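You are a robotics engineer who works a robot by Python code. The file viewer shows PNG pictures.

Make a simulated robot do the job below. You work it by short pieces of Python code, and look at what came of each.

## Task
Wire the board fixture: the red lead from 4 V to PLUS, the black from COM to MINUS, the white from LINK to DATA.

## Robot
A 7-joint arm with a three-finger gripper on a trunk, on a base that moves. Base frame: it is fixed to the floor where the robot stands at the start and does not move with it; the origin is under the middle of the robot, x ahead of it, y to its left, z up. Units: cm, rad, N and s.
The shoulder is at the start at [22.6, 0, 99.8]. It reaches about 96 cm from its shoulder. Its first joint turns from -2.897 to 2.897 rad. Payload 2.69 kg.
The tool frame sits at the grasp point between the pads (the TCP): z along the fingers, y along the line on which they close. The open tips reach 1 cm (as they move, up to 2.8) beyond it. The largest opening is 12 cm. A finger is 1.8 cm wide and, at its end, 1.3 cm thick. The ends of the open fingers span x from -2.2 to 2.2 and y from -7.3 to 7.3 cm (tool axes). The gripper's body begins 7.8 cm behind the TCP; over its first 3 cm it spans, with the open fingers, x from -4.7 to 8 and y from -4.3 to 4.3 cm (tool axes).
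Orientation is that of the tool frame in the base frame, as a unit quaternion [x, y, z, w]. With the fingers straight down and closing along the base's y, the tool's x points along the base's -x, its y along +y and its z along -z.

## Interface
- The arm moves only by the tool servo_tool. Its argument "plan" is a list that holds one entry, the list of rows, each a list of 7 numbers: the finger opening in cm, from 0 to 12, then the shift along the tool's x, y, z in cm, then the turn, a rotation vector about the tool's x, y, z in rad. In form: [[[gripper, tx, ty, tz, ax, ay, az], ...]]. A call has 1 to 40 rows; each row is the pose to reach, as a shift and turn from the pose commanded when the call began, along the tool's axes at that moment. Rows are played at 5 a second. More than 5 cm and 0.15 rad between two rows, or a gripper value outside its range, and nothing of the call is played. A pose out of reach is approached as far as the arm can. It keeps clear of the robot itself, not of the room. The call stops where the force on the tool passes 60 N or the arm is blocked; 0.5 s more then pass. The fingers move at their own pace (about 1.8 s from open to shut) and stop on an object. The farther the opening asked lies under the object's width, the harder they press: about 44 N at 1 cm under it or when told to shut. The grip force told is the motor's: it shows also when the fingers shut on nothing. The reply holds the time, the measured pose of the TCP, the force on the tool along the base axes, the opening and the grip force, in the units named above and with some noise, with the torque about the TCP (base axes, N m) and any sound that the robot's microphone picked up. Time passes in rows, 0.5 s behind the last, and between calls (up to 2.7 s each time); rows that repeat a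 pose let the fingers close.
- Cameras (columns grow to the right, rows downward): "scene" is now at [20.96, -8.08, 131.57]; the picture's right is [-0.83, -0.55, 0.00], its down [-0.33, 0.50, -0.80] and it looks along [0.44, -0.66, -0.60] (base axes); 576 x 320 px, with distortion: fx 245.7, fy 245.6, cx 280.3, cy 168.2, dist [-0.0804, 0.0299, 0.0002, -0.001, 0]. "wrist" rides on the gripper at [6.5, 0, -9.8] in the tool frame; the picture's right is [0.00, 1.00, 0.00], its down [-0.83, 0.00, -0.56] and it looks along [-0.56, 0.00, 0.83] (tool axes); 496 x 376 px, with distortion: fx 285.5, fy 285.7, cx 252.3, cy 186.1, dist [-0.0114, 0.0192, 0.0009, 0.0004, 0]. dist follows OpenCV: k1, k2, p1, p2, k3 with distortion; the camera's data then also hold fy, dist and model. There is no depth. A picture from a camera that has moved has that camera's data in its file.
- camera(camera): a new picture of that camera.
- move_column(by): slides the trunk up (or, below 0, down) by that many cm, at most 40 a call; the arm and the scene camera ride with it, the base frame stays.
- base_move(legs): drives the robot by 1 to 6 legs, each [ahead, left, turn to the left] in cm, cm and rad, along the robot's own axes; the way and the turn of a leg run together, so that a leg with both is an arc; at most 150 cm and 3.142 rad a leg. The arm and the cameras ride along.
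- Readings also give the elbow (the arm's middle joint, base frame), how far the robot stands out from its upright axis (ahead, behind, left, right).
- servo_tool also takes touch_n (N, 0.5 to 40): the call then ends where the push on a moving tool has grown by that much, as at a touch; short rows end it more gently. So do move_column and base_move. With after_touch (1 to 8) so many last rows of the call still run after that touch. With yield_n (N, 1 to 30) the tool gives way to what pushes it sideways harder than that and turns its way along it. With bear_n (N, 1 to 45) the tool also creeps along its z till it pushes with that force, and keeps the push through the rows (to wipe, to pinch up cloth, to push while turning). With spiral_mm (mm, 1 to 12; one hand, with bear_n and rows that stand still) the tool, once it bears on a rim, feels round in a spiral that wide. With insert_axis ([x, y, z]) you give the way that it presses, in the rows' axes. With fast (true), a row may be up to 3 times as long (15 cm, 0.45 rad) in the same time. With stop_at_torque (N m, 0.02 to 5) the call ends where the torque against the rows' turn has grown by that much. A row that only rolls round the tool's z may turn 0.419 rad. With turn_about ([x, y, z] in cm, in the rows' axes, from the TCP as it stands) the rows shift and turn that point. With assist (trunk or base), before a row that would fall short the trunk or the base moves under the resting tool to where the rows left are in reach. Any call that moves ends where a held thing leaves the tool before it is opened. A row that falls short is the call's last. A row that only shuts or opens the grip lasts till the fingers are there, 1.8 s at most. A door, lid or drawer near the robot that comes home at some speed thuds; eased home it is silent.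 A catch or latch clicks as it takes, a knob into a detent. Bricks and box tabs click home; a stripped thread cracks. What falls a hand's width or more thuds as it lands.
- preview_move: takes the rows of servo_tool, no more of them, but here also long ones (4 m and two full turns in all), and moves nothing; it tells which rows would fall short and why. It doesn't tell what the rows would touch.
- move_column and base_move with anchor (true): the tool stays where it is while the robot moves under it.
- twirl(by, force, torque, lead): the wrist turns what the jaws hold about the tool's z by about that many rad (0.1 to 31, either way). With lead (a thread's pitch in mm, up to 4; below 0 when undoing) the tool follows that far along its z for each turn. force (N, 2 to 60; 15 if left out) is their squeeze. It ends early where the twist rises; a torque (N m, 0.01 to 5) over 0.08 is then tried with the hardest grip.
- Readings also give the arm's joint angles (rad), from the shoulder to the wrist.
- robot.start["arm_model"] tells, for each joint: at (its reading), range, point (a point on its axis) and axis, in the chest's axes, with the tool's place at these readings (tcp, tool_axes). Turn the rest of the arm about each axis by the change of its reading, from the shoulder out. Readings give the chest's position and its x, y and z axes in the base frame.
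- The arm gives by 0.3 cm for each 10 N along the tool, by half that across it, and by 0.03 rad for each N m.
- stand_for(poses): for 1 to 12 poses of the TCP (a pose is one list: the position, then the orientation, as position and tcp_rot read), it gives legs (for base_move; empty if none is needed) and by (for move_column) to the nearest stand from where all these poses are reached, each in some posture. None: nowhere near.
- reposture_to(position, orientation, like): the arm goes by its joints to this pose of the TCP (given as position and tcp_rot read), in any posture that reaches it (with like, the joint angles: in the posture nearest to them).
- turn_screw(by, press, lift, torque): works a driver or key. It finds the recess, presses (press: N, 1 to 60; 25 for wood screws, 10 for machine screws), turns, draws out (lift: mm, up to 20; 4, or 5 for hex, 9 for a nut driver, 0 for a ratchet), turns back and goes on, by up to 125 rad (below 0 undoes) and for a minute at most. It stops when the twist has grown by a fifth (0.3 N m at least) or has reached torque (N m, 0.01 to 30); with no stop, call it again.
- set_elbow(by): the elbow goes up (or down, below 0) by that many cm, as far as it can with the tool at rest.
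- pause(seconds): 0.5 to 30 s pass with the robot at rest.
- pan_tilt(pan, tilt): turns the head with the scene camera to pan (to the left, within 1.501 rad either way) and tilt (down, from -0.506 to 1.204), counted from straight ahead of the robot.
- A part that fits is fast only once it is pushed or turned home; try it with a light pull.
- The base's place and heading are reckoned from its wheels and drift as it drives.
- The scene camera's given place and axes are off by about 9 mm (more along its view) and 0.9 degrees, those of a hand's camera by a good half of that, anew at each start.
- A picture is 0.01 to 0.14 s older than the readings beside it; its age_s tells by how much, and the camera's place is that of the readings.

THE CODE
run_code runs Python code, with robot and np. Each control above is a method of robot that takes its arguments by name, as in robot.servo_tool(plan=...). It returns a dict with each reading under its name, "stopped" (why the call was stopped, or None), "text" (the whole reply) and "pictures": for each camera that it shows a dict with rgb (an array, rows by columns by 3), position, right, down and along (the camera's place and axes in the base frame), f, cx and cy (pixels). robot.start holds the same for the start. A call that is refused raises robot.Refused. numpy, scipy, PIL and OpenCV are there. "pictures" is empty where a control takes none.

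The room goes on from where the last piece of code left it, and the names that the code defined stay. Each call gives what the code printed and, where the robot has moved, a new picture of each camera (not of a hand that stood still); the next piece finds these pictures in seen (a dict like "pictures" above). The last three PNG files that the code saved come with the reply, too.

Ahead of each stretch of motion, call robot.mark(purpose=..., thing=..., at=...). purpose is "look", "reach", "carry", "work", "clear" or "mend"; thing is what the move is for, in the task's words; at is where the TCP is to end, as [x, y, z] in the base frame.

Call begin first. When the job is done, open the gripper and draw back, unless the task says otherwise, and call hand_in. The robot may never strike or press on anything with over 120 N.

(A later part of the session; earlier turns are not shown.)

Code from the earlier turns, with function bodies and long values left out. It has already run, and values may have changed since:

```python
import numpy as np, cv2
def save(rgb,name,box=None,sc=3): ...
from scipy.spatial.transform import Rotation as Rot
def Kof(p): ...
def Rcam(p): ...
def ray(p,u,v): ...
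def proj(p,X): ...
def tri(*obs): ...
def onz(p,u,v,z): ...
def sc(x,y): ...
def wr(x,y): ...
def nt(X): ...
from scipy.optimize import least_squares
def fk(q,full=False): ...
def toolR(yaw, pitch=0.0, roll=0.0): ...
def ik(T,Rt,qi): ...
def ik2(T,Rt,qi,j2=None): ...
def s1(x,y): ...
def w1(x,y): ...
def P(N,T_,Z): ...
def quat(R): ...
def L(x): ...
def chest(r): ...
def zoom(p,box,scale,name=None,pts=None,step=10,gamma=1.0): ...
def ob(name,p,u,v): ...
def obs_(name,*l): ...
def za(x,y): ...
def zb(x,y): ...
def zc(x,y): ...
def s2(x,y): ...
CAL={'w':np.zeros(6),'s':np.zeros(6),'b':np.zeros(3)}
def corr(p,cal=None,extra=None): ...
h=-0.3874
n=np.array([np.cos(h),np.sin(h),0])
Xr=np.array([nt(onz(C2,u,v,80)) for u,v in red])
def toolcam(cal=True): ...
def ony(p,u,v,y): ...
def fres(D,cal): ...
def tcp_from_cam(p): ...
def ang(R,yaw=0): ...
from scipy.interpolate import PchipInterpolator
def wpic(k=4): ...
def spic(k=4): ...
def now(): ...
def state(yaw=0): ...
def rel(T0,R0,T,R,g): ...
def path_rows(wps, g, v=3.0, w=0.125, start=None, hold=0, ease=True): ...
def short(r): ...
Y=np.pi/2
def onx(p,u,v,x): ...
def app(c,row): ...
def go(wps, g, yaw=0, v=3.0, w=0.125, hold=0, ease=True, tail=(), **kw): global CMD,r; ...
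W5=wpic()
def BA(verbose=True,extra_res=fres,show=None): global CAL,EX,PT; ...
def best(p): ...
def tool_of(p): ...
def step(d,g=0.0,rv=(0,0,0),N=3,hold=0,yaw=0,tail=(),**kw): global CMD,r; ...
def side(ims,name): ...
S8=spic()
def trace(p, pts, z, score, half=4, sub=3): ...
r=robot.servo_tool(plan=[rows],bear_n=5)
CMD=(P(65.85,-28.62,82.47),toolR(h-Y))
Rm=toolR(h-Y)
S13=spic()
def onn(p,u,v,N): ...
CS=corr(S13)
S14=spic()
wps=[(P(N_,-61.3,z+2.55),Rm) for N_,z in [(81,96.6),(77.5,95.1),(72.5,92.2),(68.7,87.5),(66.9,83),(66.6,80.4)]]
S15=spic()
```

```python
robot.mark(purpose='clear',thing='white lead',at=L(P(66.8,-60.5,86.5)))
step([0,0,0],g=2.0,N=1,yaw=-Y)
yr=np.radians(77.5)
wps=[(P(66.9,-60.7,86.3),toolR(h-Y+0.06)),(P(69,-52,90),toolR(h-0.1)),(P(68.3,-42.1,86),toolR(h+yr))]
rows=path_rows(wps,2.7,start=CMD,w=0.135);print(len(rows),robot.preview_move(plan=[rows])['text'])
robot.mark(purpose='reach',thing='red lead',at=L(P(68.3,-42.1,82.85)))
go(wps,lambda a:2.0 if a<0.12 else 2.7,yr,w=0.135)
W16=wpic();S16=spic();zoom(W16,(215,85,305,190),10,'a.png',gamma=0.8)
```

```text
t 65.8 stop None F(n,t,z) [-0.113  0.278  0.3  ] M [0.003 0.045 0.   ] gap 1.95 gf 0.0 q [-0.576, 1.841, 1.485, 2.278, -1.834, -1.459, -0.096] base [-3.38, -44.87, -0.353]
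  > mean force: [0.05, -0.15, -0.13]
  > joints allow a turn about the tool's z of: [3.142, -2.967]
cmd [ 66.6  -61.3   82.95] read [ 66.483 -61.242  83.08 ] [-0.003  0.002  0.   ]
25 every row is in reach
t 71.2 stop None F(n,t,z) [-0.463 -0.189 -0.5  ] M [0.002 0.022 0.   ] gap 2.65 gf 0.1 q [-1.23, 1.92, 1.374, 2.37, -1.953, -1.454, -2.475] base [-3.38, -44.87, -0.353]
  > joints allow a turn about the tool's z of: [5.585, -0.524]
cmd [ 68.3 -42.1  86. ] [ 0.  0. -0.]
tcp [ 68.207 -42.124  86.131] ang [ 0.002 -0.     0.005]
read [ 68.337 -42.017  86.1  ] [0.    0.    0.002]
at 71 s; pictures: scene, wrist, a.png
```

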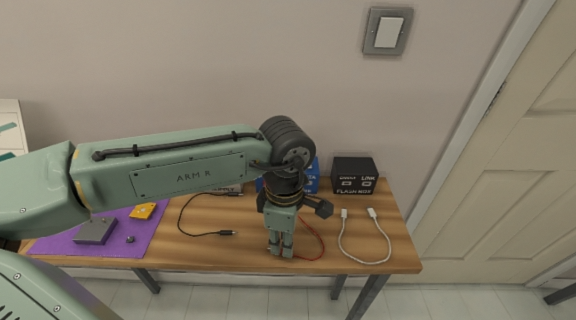

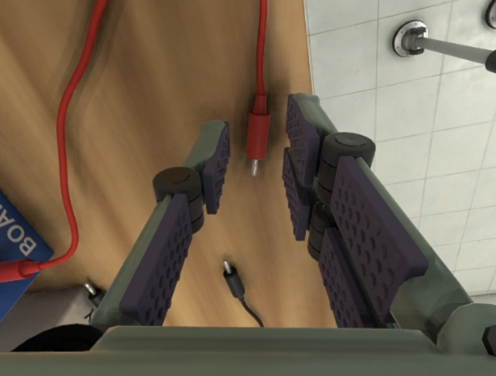

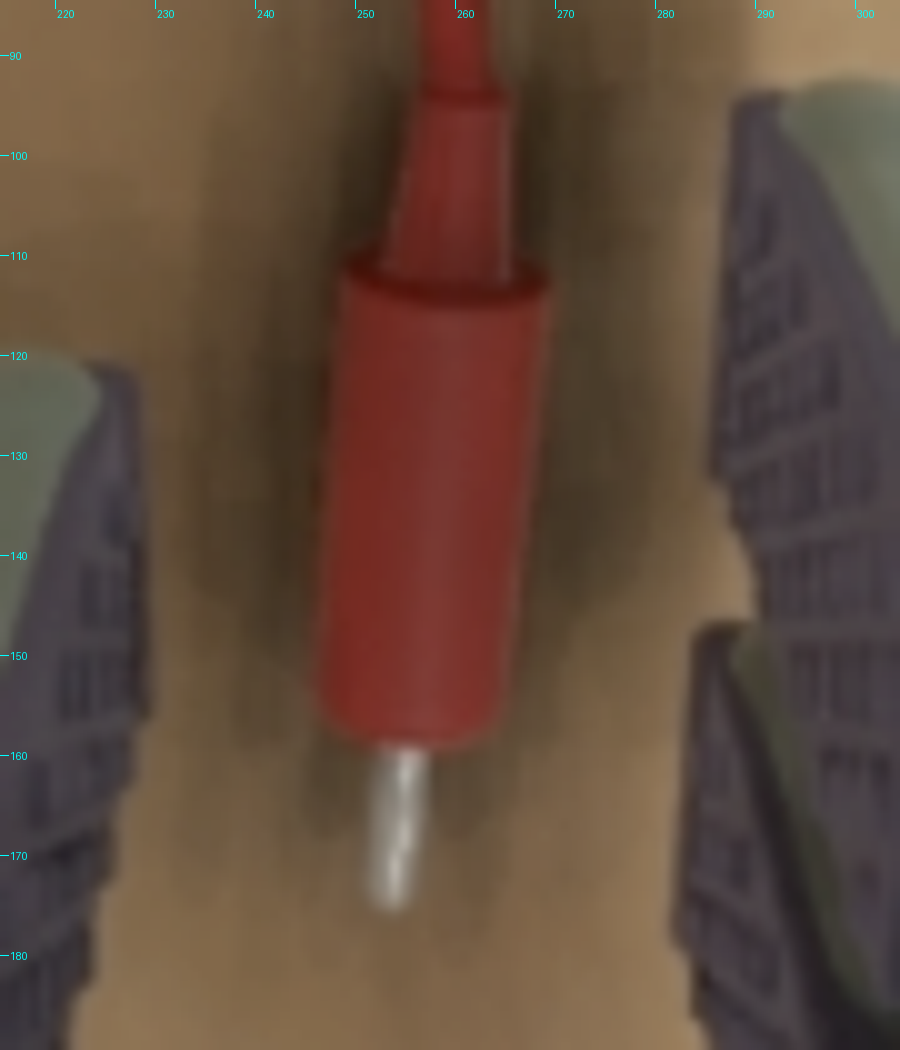

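```python
TC=toolcam()
def plug_in_tool(rear,tip,zt):
    a=onz(TC,*rear,zt);b=onz(TC,*tip,zt);d=(b-a)/np.linalg.norm(b-a);print('rear',a,'tip',b,'len',np.linalg.norm(b-a));return a,b,d
def zmeas(p): return (p['T'][2]+r['position'][2])/2
zt=zmeas(W16)-80.48
a,b,d=plug_in_tool((259,111.3),(253.6,175.3),zt)
gp=b-3.85*d;rz=np.arctan2(-d[1],-d[0]);print(gp,rz)
Tn=CMD[0]+CMD[1]@np.array([gp[0],gp[1],0]);Tn[2]=82.8;Rn=CMD[1]@Rot.from_rotvec([0,0,rz]).as_matrix()
go([(Tn,Rn)],2.7,yr,v=1.0,hold=1,tail=(0,0))
W17=wpic();zoom(W17,(215,100,305,220),8,'a.png',gamma=0.75)
```

```text
rear [0.402 0.143 5.636] tip [-3.784 -0.134  5.636] len 4.195164600960867
[0.058 0.12  5.636] 0.06608124151547234
t 73.9 stop None F(n,t,z) [-0.404 -0.597 -0.5  ] M [ 0.011 -0.028  0.01 ] gap 1.19 gf 43.5 q [-1.211, 1.876, 1.461, 2.396, -1.861, -1.421, -2.433] base [-3.38, -44.87, -0.353]
  > mean force: [0.01, 0.22, 0.04]
  > joints allow a turn about the tool's z of: [5.411, -0.524]
cmd [ 68.17  -42.131  82.8  ] [ 0.     0.    -0.066]
tcp [ 68.273 -42.127  82.902] ang [ 0.001  0.002 -0.064]
read [ 68.329 -42.128  82.91 ] [-0.     0.003 -0.067]
at 74 s; pictures: scene, wrist, a.png
```

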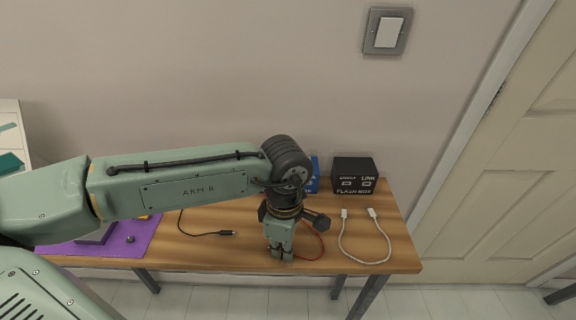

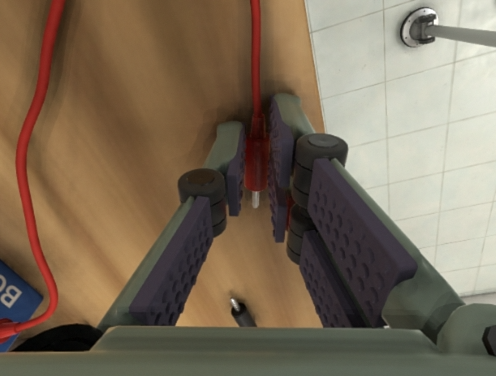

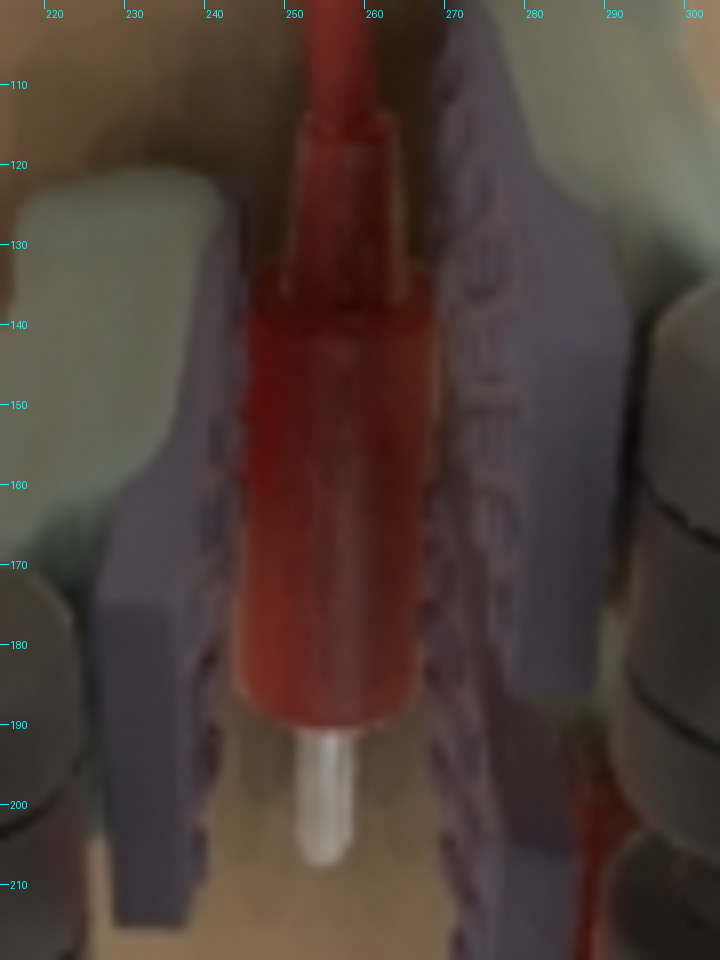

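```python
print(onz(TC,255,207.5,2.42),onz(TC,257.2,136.5,2.42))
robot.mark(purpose='carry',thing='red lead to 4 V',at=L(P(81.3,-22.24,86.73)))
yg=yr-0.066
go([(P(69.5,-40.5,86),toolR(h+yg*0.92)),(P(75,-34,88),toolR(h+yg*0.55)),(P(79.3,-25.5,87.5),toolR(h+yg*0.12)),(P(81.3,-22.2,86.73),toolR(h+0.015))],0.0,0,v=2.5,hold=2)
W18=wpic();S18=spic();zoom(W18,(195,110,315,260),7,'a.png',gamma=0.75)
zoom(W18,(0,150,496,320),3,'b.png',gamma=0.8,step=20,pts=np.array([proj(corr(W18),PT[k])[0] for k in ['12V','4V','COM','PLUS','blk2','b2tip']]))
zoom(S18,(165,150,345,280),7,'c.png',gamma=0.9)
```

```text
[-3.869 -0.045  2.42 ] [0.31  0.022 2.42 ]
t 77.2 stop None F(n,t,z) [ 0.147  0.168 -0.7  ] M [0.054 0.    0.03 ] gap 1.19 gf 43.8 q [-1.286, 1.691, 1.403, 1.787, -1.731, -1.71, -0.508] base [-3.38, -44.87, -0.353]
  > mean force: [-0.01, 0.01, -0.25]
  > joints allow a turn about the tool's z of: [3.491, -2.443]
cmd [ 81.3  -22.2   86.73] [0.    0.    0.015]
tcp [ 81.352 -22.127  86.389] ang [-0.002  0.003  0.022]
read [ 81.478 -22.129  86.43 ] [-0.001  0.006  0.019]
at 77 s; pictures: scene, wrist, a.png, b.png, c.png
```

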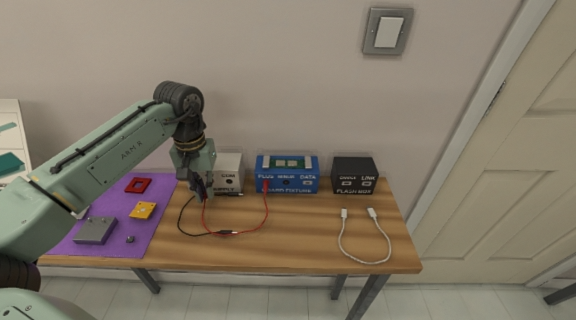

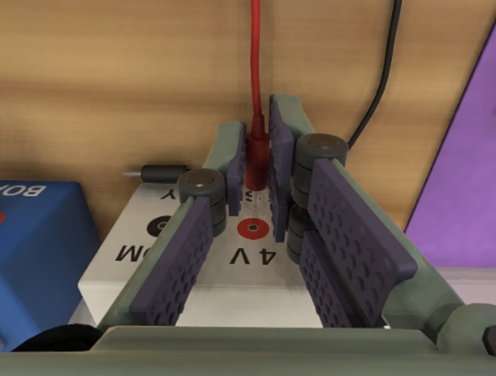

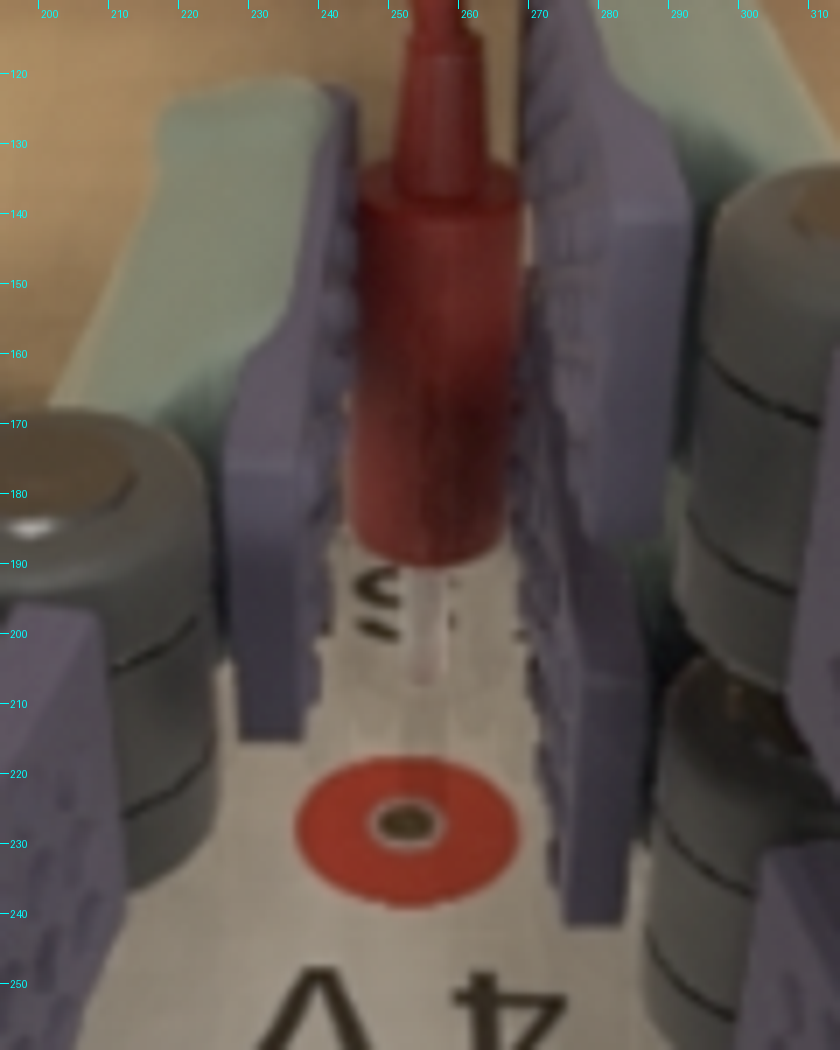

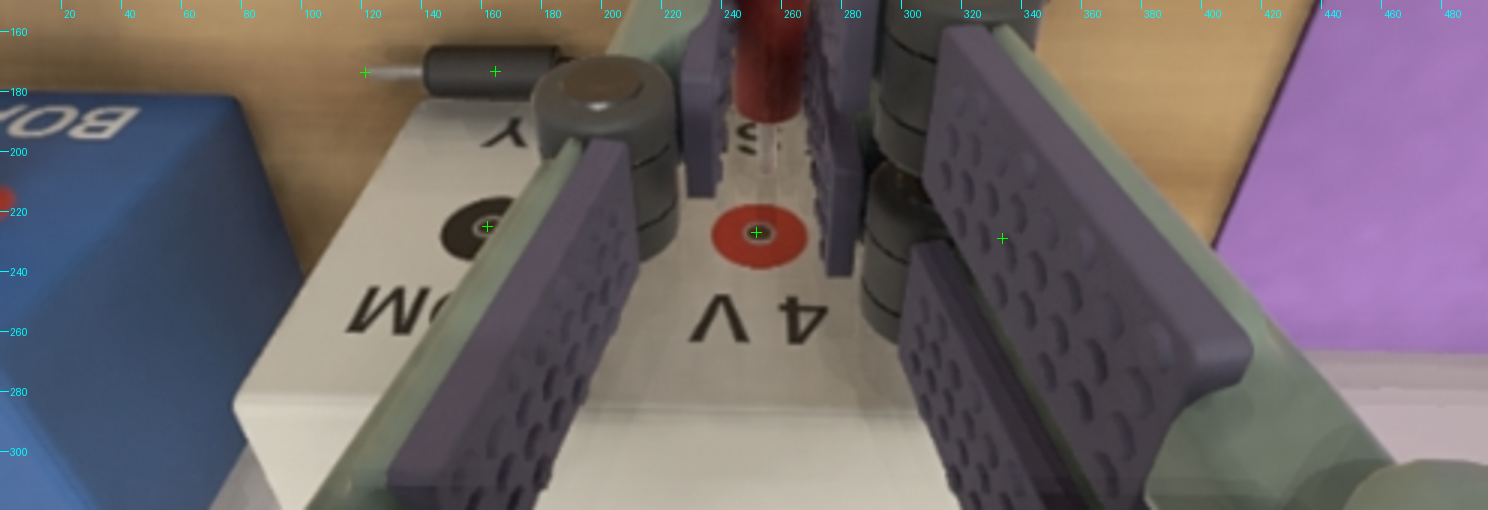

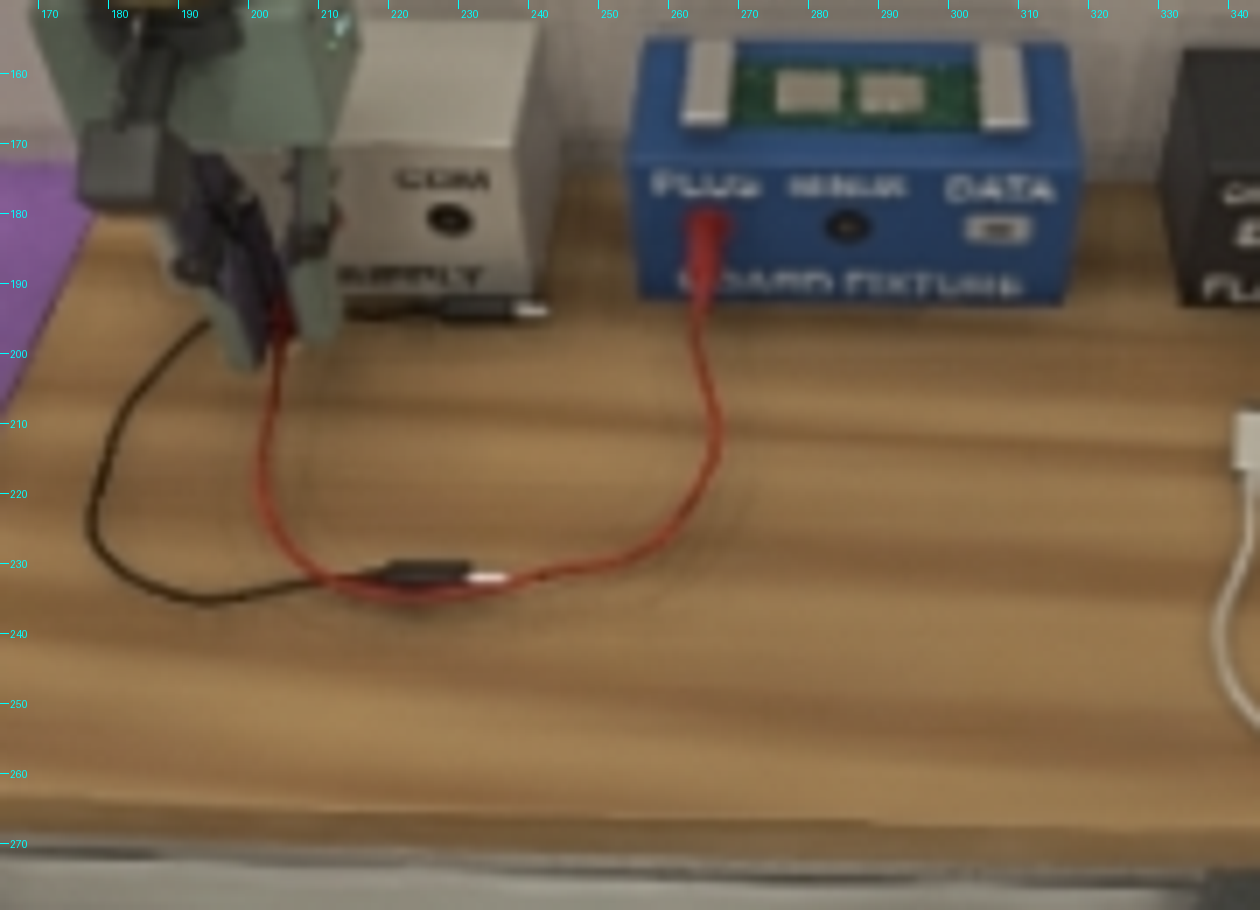

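```python
ob('4V',W18,252.7,227.1);ob('COM',W18,162.0,225.2);ob('b2tip',W18,120.9,173.5);ob('blk2',W18,163.8,173.3);ob('fixBL',W18,78.5,181.7)
BA(show=['4V','COM','PLUS','MINUS','DATA','LINK','blk1','blk2'])
T_,R_=tool_of(W18);print(nt(T_),ang(R_),'4V in tool',R_.T@(PT['4V']-T_))
T_,R_=tool_of(W5);print('PLUS in tool (earlier)',R_.T@(PT['PLUS']-T_))
TC=toolcam();print(onz(TC,255,207.5,2.42))
```

```text
cal [-0.135  0.667  0.323 -0.001 -0.004 -0.007] sd [0.032 0.073 0.097 0.002 0.002 0.002]
rms [0.31, 0.23, 0.17, 0.16, 0.11, 0.1, 0.18, 0.11, 0.01, 0.14]
4V [ 86.32  -22.207  84.304] [0.085 0.063 0.134]
COM [ 86.333 -27.25   84.311] [0.071 0.058 0.133]
PLUS [ 86.362 -37.129  84.31 ] [0.063 0.051 0.134]
MINUS [ 86.37  -42.424  84.307] [0.058 0.051 0.133]
DATA [ 86.377 -48.124  84.308] [0.061 0.057 0.134]
blk1 [ 72.94  -28.365  80.504] [0.073 0.061 0.144]
blk2 [ 85.269 -28.     80.522] [0.073 0.058 0.139]
LINK [ 86.443 -63.912  84.306] [0.104 0.086 0.134]
[ 81.352 -22.136  86.379] [-0.003  0.003  0.021] 4V in tool [-4.972 -0.172  2.06 ]
PLUS in tool (earlier) [-4.987 -0.13   2.329]
[-3.868 -0.046  2.42 ]
at 77 s; pictures: none, as the robot has not moved
```

```python
robot.mark(purpose='work',thing='red lead into 4 V',at=L(P(83.9,-22.25,86.73)))
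step([-0.85,-0.125,-0.33],N=3,hold=1)
W19=wpic();zoom(W19,(215,150,295,240),10,'a.png',gamma=0.75)
C=corr(W19);print(proj(C,PT['4V']));state()
```

```text
t 78.2 stop None F(n,t,z) [ 0.665  0.487 -0.7  ] M [ 0.022 -0.002  0.03 ] gap 1.19 gf 44.0 q [-1.264, 1.698, 1.398, 1.756, -1.733, -1.719, -0.503] base [-3.38, -44.87, -0.353]
  > joints allow a turn about the tool's z of: [3.491, -2.618]
cmd [ 82.152 -22.312  87.06 ] read [ 82.259 -22.35   87.04 ] [-0.001  0.006  0.019]
[[254.328 210.947]]
tcp [ 82.056 -22.232  86.956] ang [-0.001  0.005  0.025]
at 78 s; pictures: scene, wrist, a.png
```

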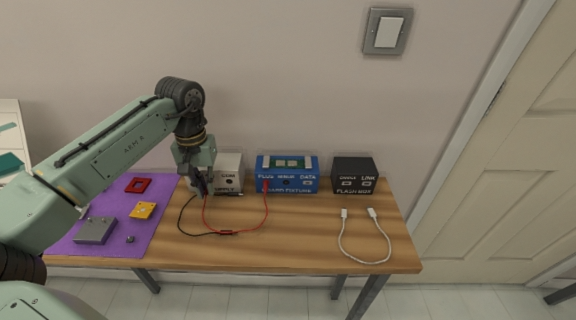

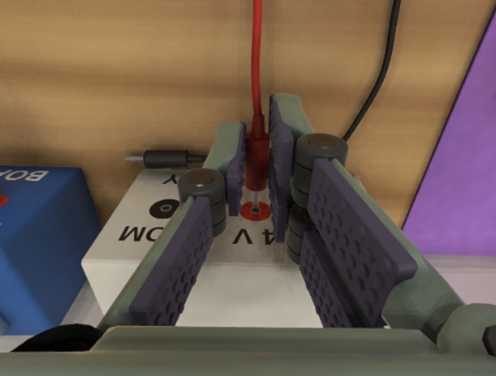

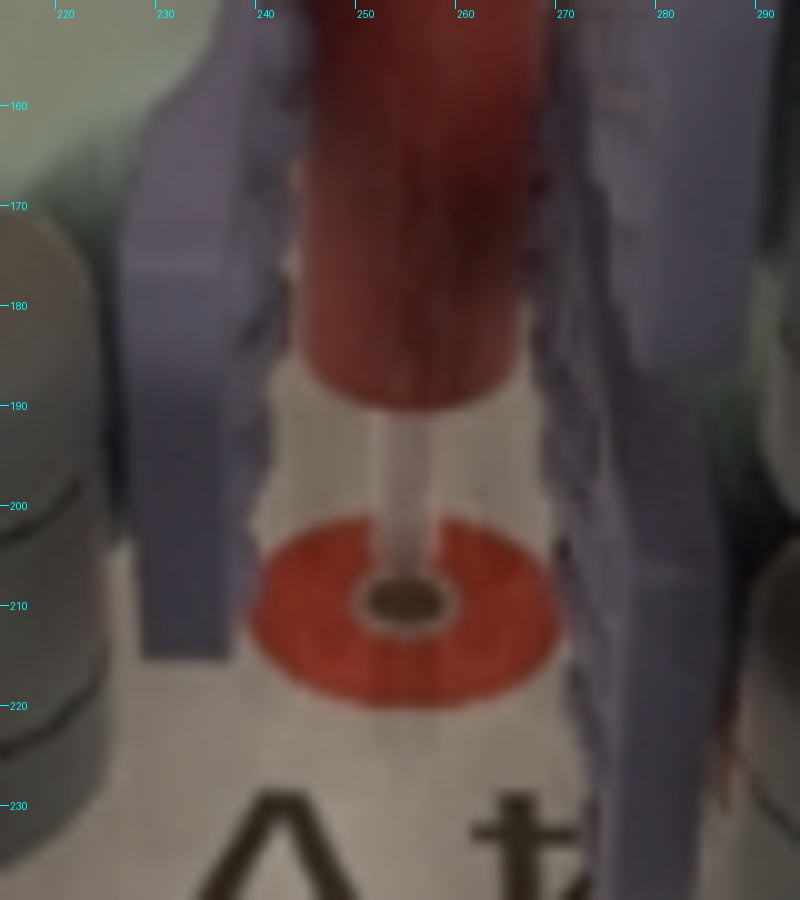

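```python
zoom(W19,(60,135,200,235),9,'a.png',gamma=0.8,pts=np.array([proj(corr(W19),PT[k])[0] for k in ['COM','blk2','b2tip','fixBL']]))
def localize(p,obs,sig=0.35):
    # pose of one wrist picture from known points, with the reading as a prior
    X=np.array([PT[k] if isinstance(k,str) else k for k,_,_ in obs]);uv=np.array([o[1:] for o in obs],float)
    f=lambda e: np.r_[((proj(corr(p,CAL,e),X)-uv)/sig).ravel(),e/[.08,.08,.08,.003,.003,.003]]
    R_=least_squares(f,np.zeros(6));EX[id(p)]=R_.x;print('res',(R_.fun[:-6]*sig).round(2),'corr',R_.x)
    return tool_of(p)
```

```text
at 78 s; pictures: a.png
```

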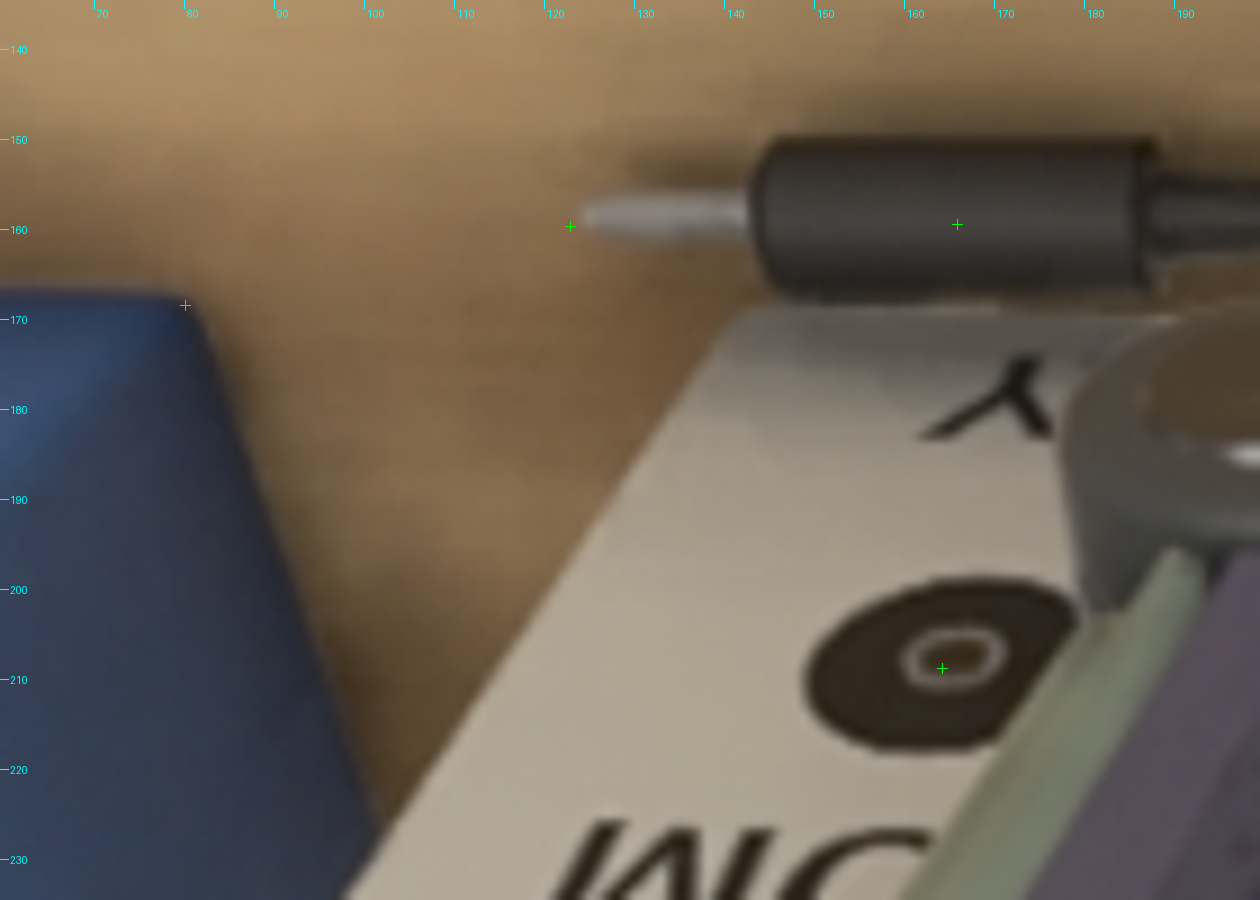

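```python
T_,R_=localize(W19,[('4V',255,209.5),('COM',165.4,207.5),('b2tip',124,158.4),('blk2',166.3,158.4),('fixBL',81,167.3)])
sk=R_.T@(PT['4V']-T_);print(nt(T_),sk)
tip=np.array([-3.86,-0.046,2.40]);dd=sk-tip;print(dd)
step([0,0,float(dd[2])+0.02],N=1)
W20=wpic()
step([0,0,0],N=3,bear_n=14,spiral_mm=3,insert_axis=[-1,0,0])
W21=wpic();side([zoom(W20,(215,120,295,240),7,gamma=0.7),zoom(W21,(215,120,295,240),7,gamma=0.7)],'a.png')
```

```text
res [ 0.05  0.08 -0.24 -0.11 -0.19  0.11  0.35 -0.09  0.03  0.07] corr [ 0.008 -0.038  0.055 -0.001 -0.001 -0.   ]
[ 82.094 -22.269  87.02 ] [-4.236 -0.04   2.701]
[-0.376  0.006  0.301]
t 78.8 stop None F(n,t,z) [ 0.412 -0.48  -0.5  ] M [ 0.008 -0.019  0.   ] gap 1.19 gf 43.6 q [-1.26, 1.693, 1.401, 1.754, -1.726, -1.716, -0.503] base [-3.38, -44.87, -0.353]
  > joints allow a turn about the tool's z of: [3.491, -2.618]
cmd [ 82.152 -22.312  86.739] read [ 82.372 -22.229  86.57 ] [-0.001  0.006  0.019]
t 84.5 stop stopped in row 3: it sank and bears again, or is held from two sides; the commanded pose is now the measured one F(n,t,z) [-4.486 -1.182  1.2  ] M [-0.032 -0.002  0.01 ] gap 1.19 gf 43.5 q [-1.185, 1.693, 1.414, 1.639, -1.74, -1.763, -0.457] base [-3.36, -44.88, -0.355]
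  > mean force: [-5.36, 1.59, 1.71]
  > joints allow a turn about the tool's z of: [3.316, -2.618]
  > the tool went since the first touch: [0.71, -0.23, 0.14]
  > heard: snap
  > stopped in row 3: it sank and bears again, or is held from two sides; the commanded pose is now the measured one
cmd [ 84.147 -22.185  86.9  ] read [ 84.147 -22.185  86.9  ] [-0.012  0.053  0.011]
at 85 s; pictures: scene, wrist, a.png
```

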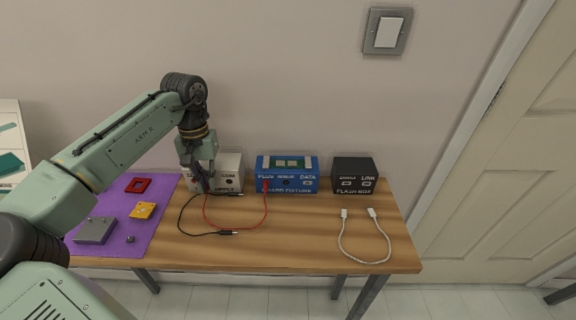

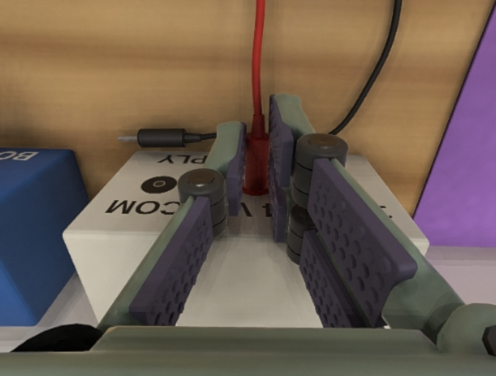

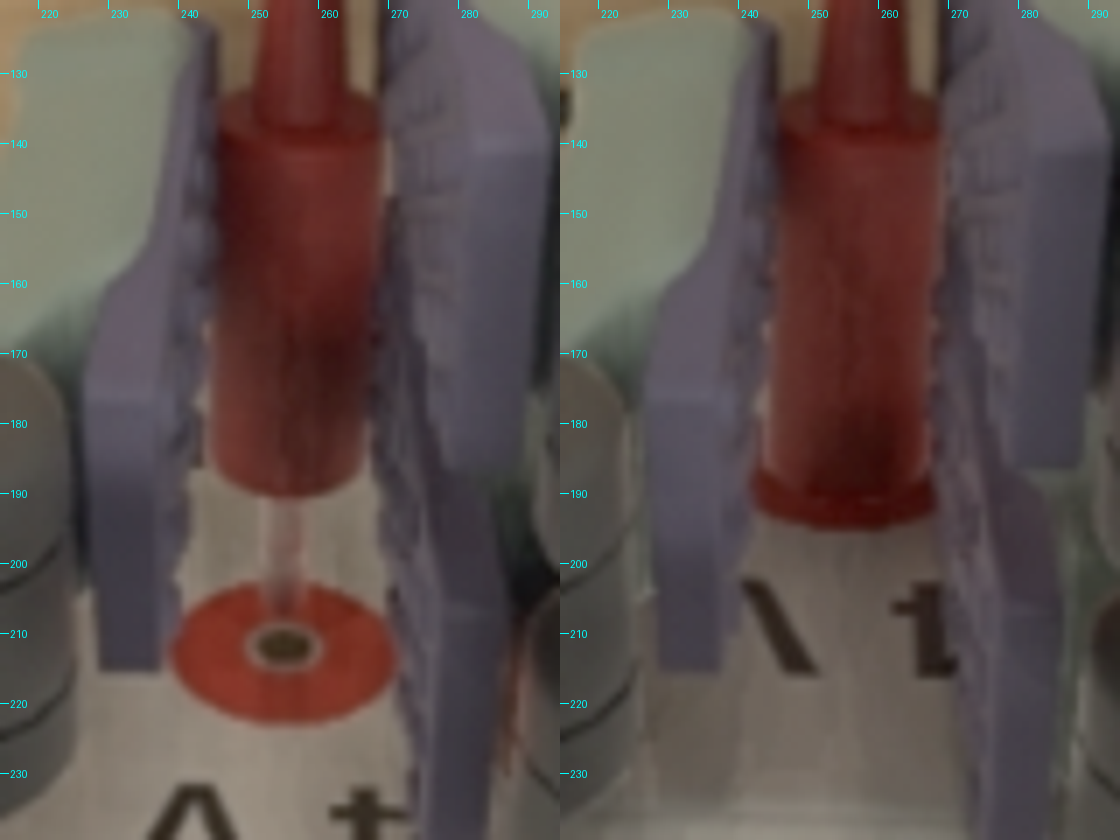

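```python
CMD=(np.array(r['position']),Rot.from_quat(r['tcp_rot']).as_matrix())
step([0.25,0,0],N=5,hold=2,touch_n=9)
W22=wpic();S22=spic(6)
side([zoom(W21,(215,120,295,240),7,gamma=0.7),zoom(W22,(215,120,295,240),7,gamma=0.7)],'b.png')
zoom(S22,(165,165,295,260),10,'a.png',gamma=0.9)
```

```text
t 86.1 stop None F(n,t,z) [ 3.252 -0.293 -0.1  ] M [-0.012 -0.102  0.01 ] gap 1.19 gf 43.8 q [-1.189, 1.691, 1.41, 1.644, -1.738, -1.761, -0.457] base [-3.38, -44.87, -0.353]
  > mean force: [2.72, -1.71, 0.32]
  > joints allow a turn about the tool's z of: [3.491, -2.618]
cmd [ 83.897 -22.188  86.913] read [ 84.134 -22.179  86.89 ] [-0.012  0.051  0.009]
at 86 s; pictures: scene, wrist, b.png, a.png
```

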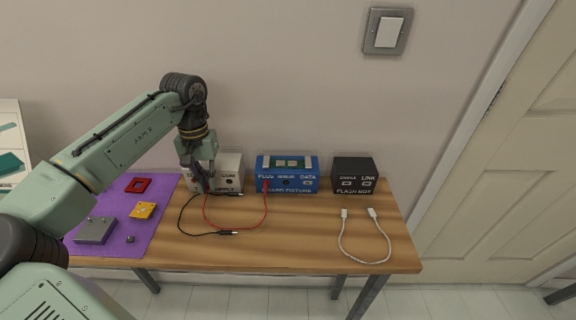

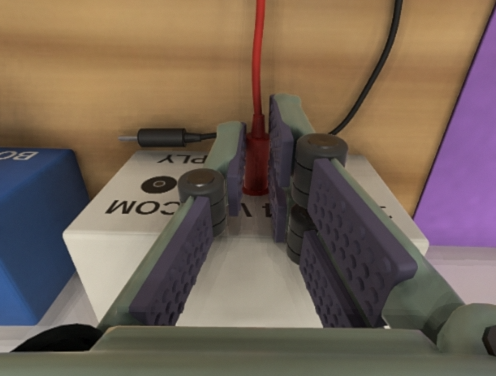

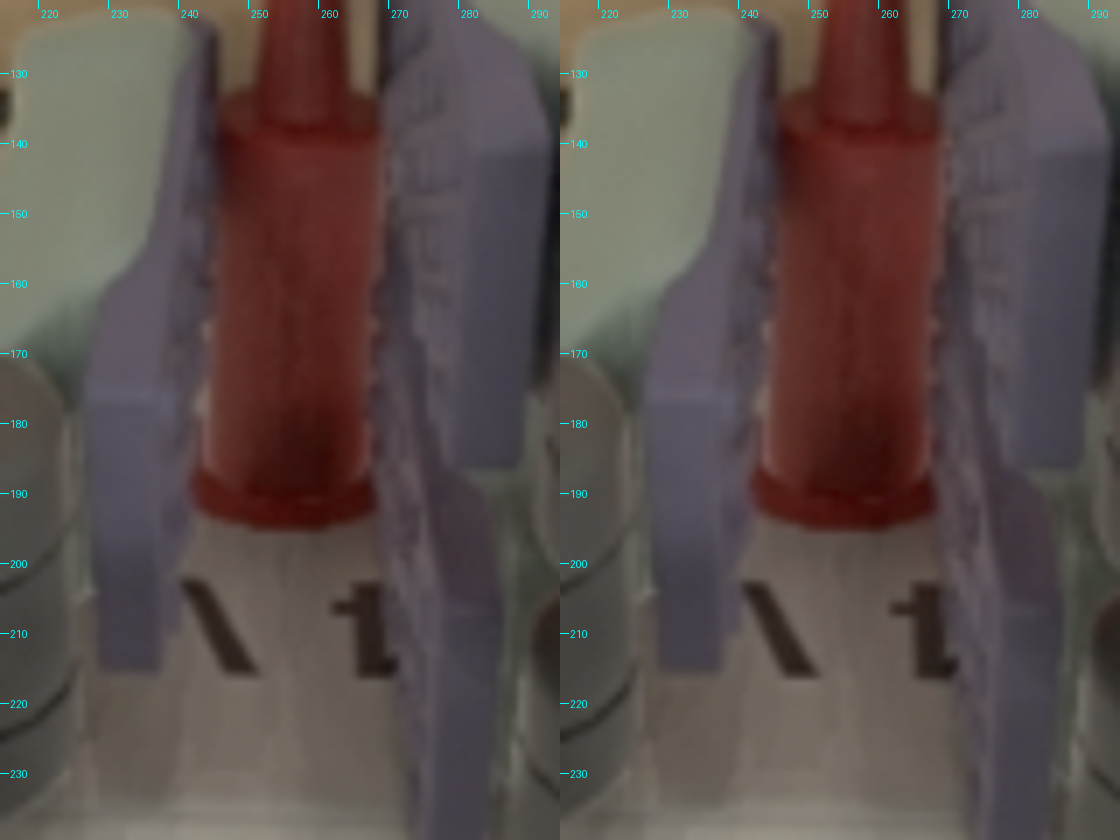

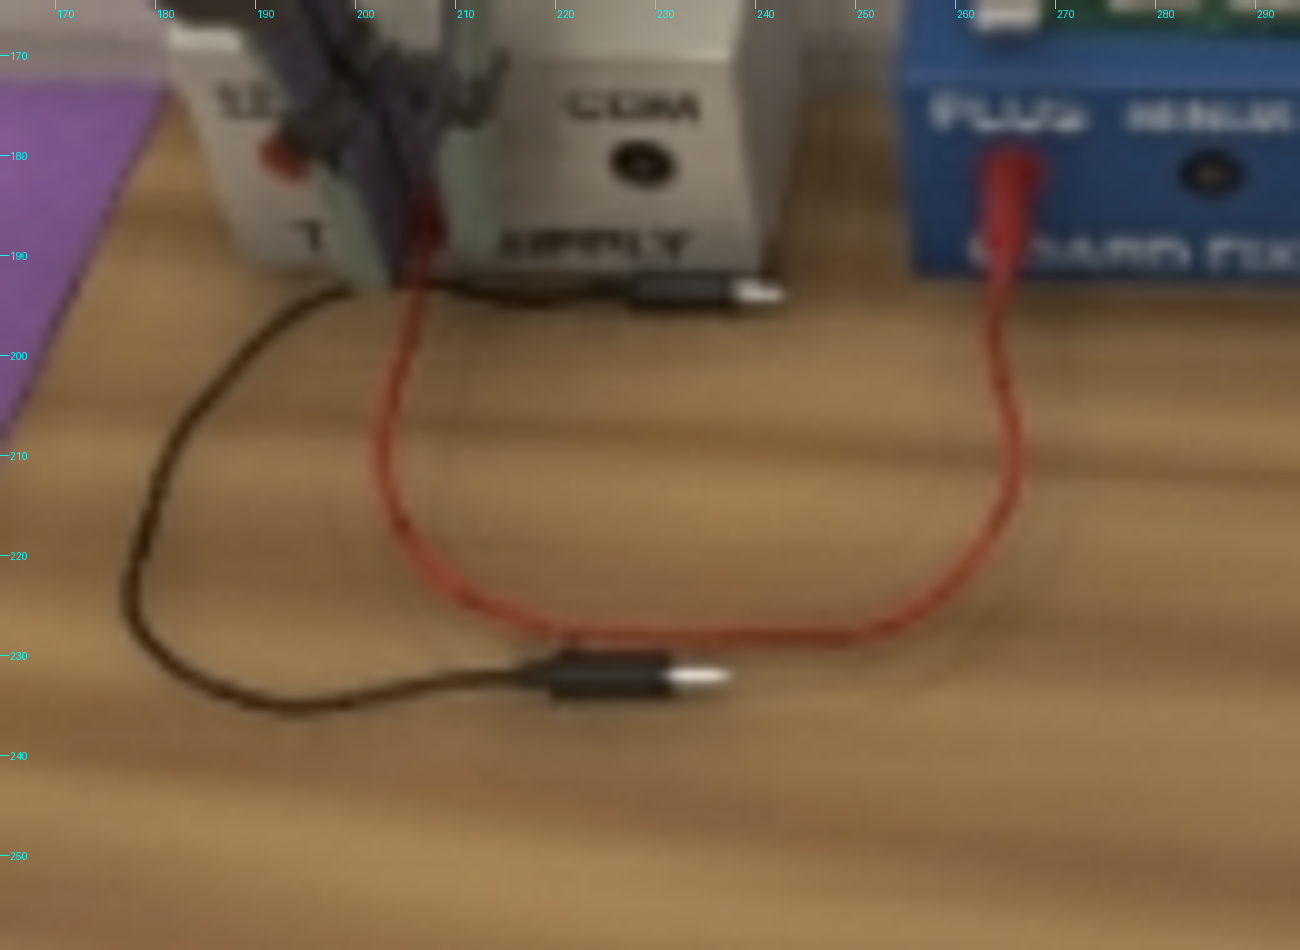

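```python
from scipy.optimize import minimize
def resample(X,N):
    d=np.r_[0,np.cumsum(np.linalg.norm(np.diff(X,axis=0),axis=1))];f=PchipInterpolator(d,X);return f(np.linspace(0,d[-1],N+1))
class Rod:
    def __init__(s_,X,h0,h1,Fp,Fc,N=20):
        X=resample(X,N);d=np.diff(X,axis=0);s_.l=np.r_[np.linalg.norm(d,axis=1),1.2,2.5,1.5]
        th=np.unwrap(np.r_[h0,np.arctan2(d[:,1],d[:,0]),h1]);s_.k0=np.diff(th);s_.th=th[1:];s_.N=N;s_.p0=X[0];s_.h0=h0
        s_.w=np.r_[np.linspace(0,1,N)**2*Fc*s_.l[:N],Fp*.5,Fp*.5,0];s_.P=s_.pos(s_.th,s_.p0)
    def pos(s_,th,p0):
        a=np.r_[th,th[-1],th[-1]];return p0+np.cumsum(s_.l[:,None]*np.c_[np.cos(a),np.sin(a)],0)
    def move(s_,p0,h0):
        ds=s_.l[0];rad=np.r_[np.full(s_.N,.18),.55,.55,.2]
        def E(th):
            k=np.diff(np.r_[h0,th])-s_.k0;Pp=s_.pos(th,p0);D=Pp-s_.P;m=np.sqrt((D**2).sum(1)+1e-5)
            pen=np.clip(Pp[:,0]+rad-86.35,0,None)*((Pp[:,1]>-30.1)|(Pp[:,1]<-34.2))
            e=(k**2).sum()/2/ds+(s_.w*m).sum()+2*(pen**2).sum()
            G=s_.w[:,None]*D/m[:,None];G[:,0]+=4*pen;C=np.cumsum(G[::-1],0)[::-1];a=np.r_[th,th[-1],th[-1]]
            ga=s_.l*(-np.sin(a)*C[:,0]+np.cos(a)*C[:,1]);g=ga[:-2].copy();g[-1]+=ga[-2:].sum()
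            g+=(k-np.r_[k[1:],0])/ds;return e,g
        s_.th=minimize(E,s_.th,jac=True,method='BFGS',options=dict(maxiter=400,gtol=1e-6)).x;s_.P=s_.pos(s_.th,p0);s_.p0=p0;s_.h0=h0
    def plug(s_): return ((s_.P[-3]+s_.P[-2])/2).round(1),round(float((np.degrees(s_.th[-1])+180)%360-180))
    def follow(s_,wps,log=False):
        for (a,b) in zip(wps[:-1],wps[1:]):
            a=np.array(a,float);b=np.array(b,float);M=int(max(np.linalg.norm((b-a)[:2])/.7,abs(b[2]-a[2])/5))+1
            for x in np.linspace(0,1,M+1)[1:]:
                c=a+(b-a)*x;yw=np.radians(c[2]);s_.move(c[:2]-1.45*np.array([np.cos(yw),np.sin(yw)]),yw+s_.off)
            if log: print(b,s_.plug())
for Fp in (0.01,0.02,0.04,0.08):
    rd=Rod(Xr[:,:2]+[0.1,0],-np.pi/2,np.pi/2-2*np.pi,Fp,Fp/40);rd.off=-np.pi
    rd.follow([(81.7,-42.8,90),(81.2,-42.3,81),(80.2,-38.8,31),(81.5,-37.1,0),(84.1,-37.1,0)]);print(Fp,rd.plug(),rd.P[[2,6,10,14]].round(1).tolist())
CS=corr(S8);print('seen: plug (68.6,-41.1) 74;',[nt(onz(CS,*p_,z))[:2].round(1).tolist() for p_,z in [((270,201.5),83.8),((296,214),82.3),((318,236),80.8),((319,256.5),80.1)]])
CS=corr(S13)
bl=[(216,232.2),(205,233.3),(194,235),(183,232),(177.5,224),(179.5,213),(186,202.5),(195,194.8),(204,192.7),(212,193.8),(218,194.3),(224,193.6)]
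Xb=np.array([nt(onz(CS,u,v,80.15))[:2] for u,v in bl]);print(Xb.T,np.linalg.norm(np.diff(Xb,axis=0),axis=1).sum())
```

```text
0.01 (array([ 66.8, -30.1]), 67) [[79.0, -39.2], [74.0, -42.1], [67.9, -42.3], [63.2, -39.2]]
0.02 (array([ 68.1, -40.5]), 77) [[79.7, -40.0], [77.1, -45.2], [72.8, -49.5], [67.3, -50.1]]
0.04 (array([ 68.9, -41.7]), 71) [[79.8, -40.0], [77.3, -45.3], [73.3, -49.9], [68.0, -51.2]]
0.08 (array([ 69.2, -41.8]), 86) [[79.9, -40.1], [77.9, -45.6], [74.2, -50.5], [68.9, -51.5]]
seen: plug (68.6,-41.1) 74; [[79.9, -38.6], [77.3, -45.0], [72.2, -50.1], [67.4, -50.0]]
[[ 72.957  72.548  71.972  72.692  74.939  78.351  81.925  84.773  85.64   85.301  85.168  85.481]
 [-26.014 -23.446 -20.933 -18.027 -15.911 -15.287 -15.886 -17.538 -19.844 -22.182 -23.89  -25.5  ]] 29.823991440612836
at 86 s; pictures: none, as the robot has not moved
```

```python
paths={
 'direct':[(72.95,-27.3,-90),(71,-33,-80),(74,-41,-40),(81.3,-42.4,0),(84,-42.4,0)],
 'p1':[(72.95,-27.3,-90),(69,-33,-90),(65,-43,-70),(70,-46,-35),(81.3,-42.4,0),(84,-42.4,0)],
 'p2':[(72.95,-27.3,-90),(68,-33,-90),(63,-46,-70),(70,-47,-35),(81.3,-42.4,0),(84,-42.4,0)],
 'p3':[(72.95,-27.3,-90),(68,-33,-90),(62,-49,-70),(70,-48,-35),(81.3,-42.4,0),(84,-42.4,0)],
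 'p4':[(72.95,-27.3,-90),(67,-31,-80),(61,-42,-45),(70,-45,-15),(81.3,-42.4,0),(84,-42.4,0)],
 'p5':[(72.95,-27.3,-90),(69,-35,-90),(66,-50,-70),(73,-48,-35),(81.3,-42.4,0),(84,-42.4,0)]}
for nm,pth in paths.items():
    out=[]
    for Fp in (0.02,0.035):
        rd=Rod(Xb,np.pi/2,-np.pi/2,Fp,Fp/40);rd.off=np.pi
        rd.follow(pth[:3]);a=rd.plug();rd.follow(pth[2:]);out.append((a,rd.plug()))
    print(nm,out,rd.P[[3,7,11,15]].round(1).tolist())
```

```text
direct [((array([ 84.1, -28.6]), -33), (array([ 83.4, -29.3]), -5)), ((array([ 84.5, -28.6]), -35), (array([ 83.5, -29.2]), -12))] [[76.6, -42.7], [72.4, -38.8], [71.9, -32.9], [75.1, -28.3]]
p1 [((array([ 83.5, -29.1]), -18), (array([ 83.3, -29.3]), -3)), ((array([ 83.7, -29.1]), -22), (array([ 83.4, -29.4]), -7))] [[76.6, -42.9], [72.2, -39.3], [71.7, -33.4], [75.1, -28.9]]
p2 [((array([ 83.1, -29.2]), -1), (array([ 83. , -29.3]), 1)), ((array([ 83.4, -29.3]), -5), (array([ 83.3, -29.3]), -2))] [[76.6, -43.1], [72.1, -39.6], [71.6, -33.7], [75.0, -29.2]]
p3 [((array([ 81.7, -30.1]), 9), (array([ 81.6, -30.2]), 1)), ((array([ 82.9, -29.6]), 11), (array([ 82.9, -29.7]), 7))] [[76.7, -43.6], [71.9, -40.6], [71.1, -34.6], [74.6, -30.2]]
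p4 [((array([ 80.1, -29. ]), -7), (array([ 80., -29.]), 6)), ((array([ 82.6, -28.8]), -2), (array([ 82.5, -28.9]), 0))] [[76.6, -43.1], [72.0, -39.7], [71.1, -33.8], [74.2, -29.1]]
p5 [((array([ 83.3, -29.8]), 7), (array([ 83.2, -29.9]), 2)), ((array([ 83.4, -29.7]), 3), (array([ 83.4, -29.7]), 4))] [[76.7, -43.4], [72.0, -40.2], [71.5, -34.3], [75.0, -29.9]]
at 86 s; pictures: none, as the robot has not moved
```

```python
robot.mark(purpose='clear',thing='red lead in 4 V',at=L(P(82.8,-22.2,89.3)))
step([0,0,0],g=2.3,N=1)
robot.mark(purpose='reach',thing='black lead',at=L(P(72.95,-27.3,82.85)))
go([(P(82.8,-22.2,89.3),toolR(h-0.05)),(P(73,-25,90),toolR(h-Y*.65)),(P(67.3,-27.3,85.6),toolR(h-Y))],2.3,-Y)
W23=wpic();S23=spic()
zoom(W23,(280,0,496,260),5,'a.png',gamma=0.8,pts=proj(corr(W23),PT['blk1']))
```

```text
t 86.9 stop None F(n,t,z) [-0.467  0.35   1.1  ] M [ 0.032  0.002 -0.05 ] gap 2.32 gf 0.0 q [-1.19, 1.693, 1.41, 1.646, -1.742, -1.766, -0.459] base [-3.38, -44.87, -0.353]
  > mean force: [0.84, -0.13, 0.04]
  > joints allow a turn about the tool's z of: [3.491, -2.618]
cmd [ 83.897 -22.188  86.913] read [ 83.899 -22.265  86.81 ] [-0.011  0.057  0.011]
t 90.5 stop None F(n,t,z) [0.497 0.635 0.3  ] M [ 0.008 -0.019  0.03 ] gap 2.32 gf 0.0 q [-1.58, 1.684, 1.326, 2.3, -1.817, -1.674, 0.857] base [-3.38, -44.87, -0.353]
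  > joints allow a turn about the tool's z of: [2.094, -2.269]
cmd [ 67.3 -27.3  85.6] [ 0. -0. -0.]
tcp [ 67.519 -27.365  85.303] ang [-0.002 -0.002  0.001]
read [ 67.451 -27.323  85.4  ] [ 0.001 -0.003 -0.007]
at 91 s; pictures: scene, wrist, a.png
```

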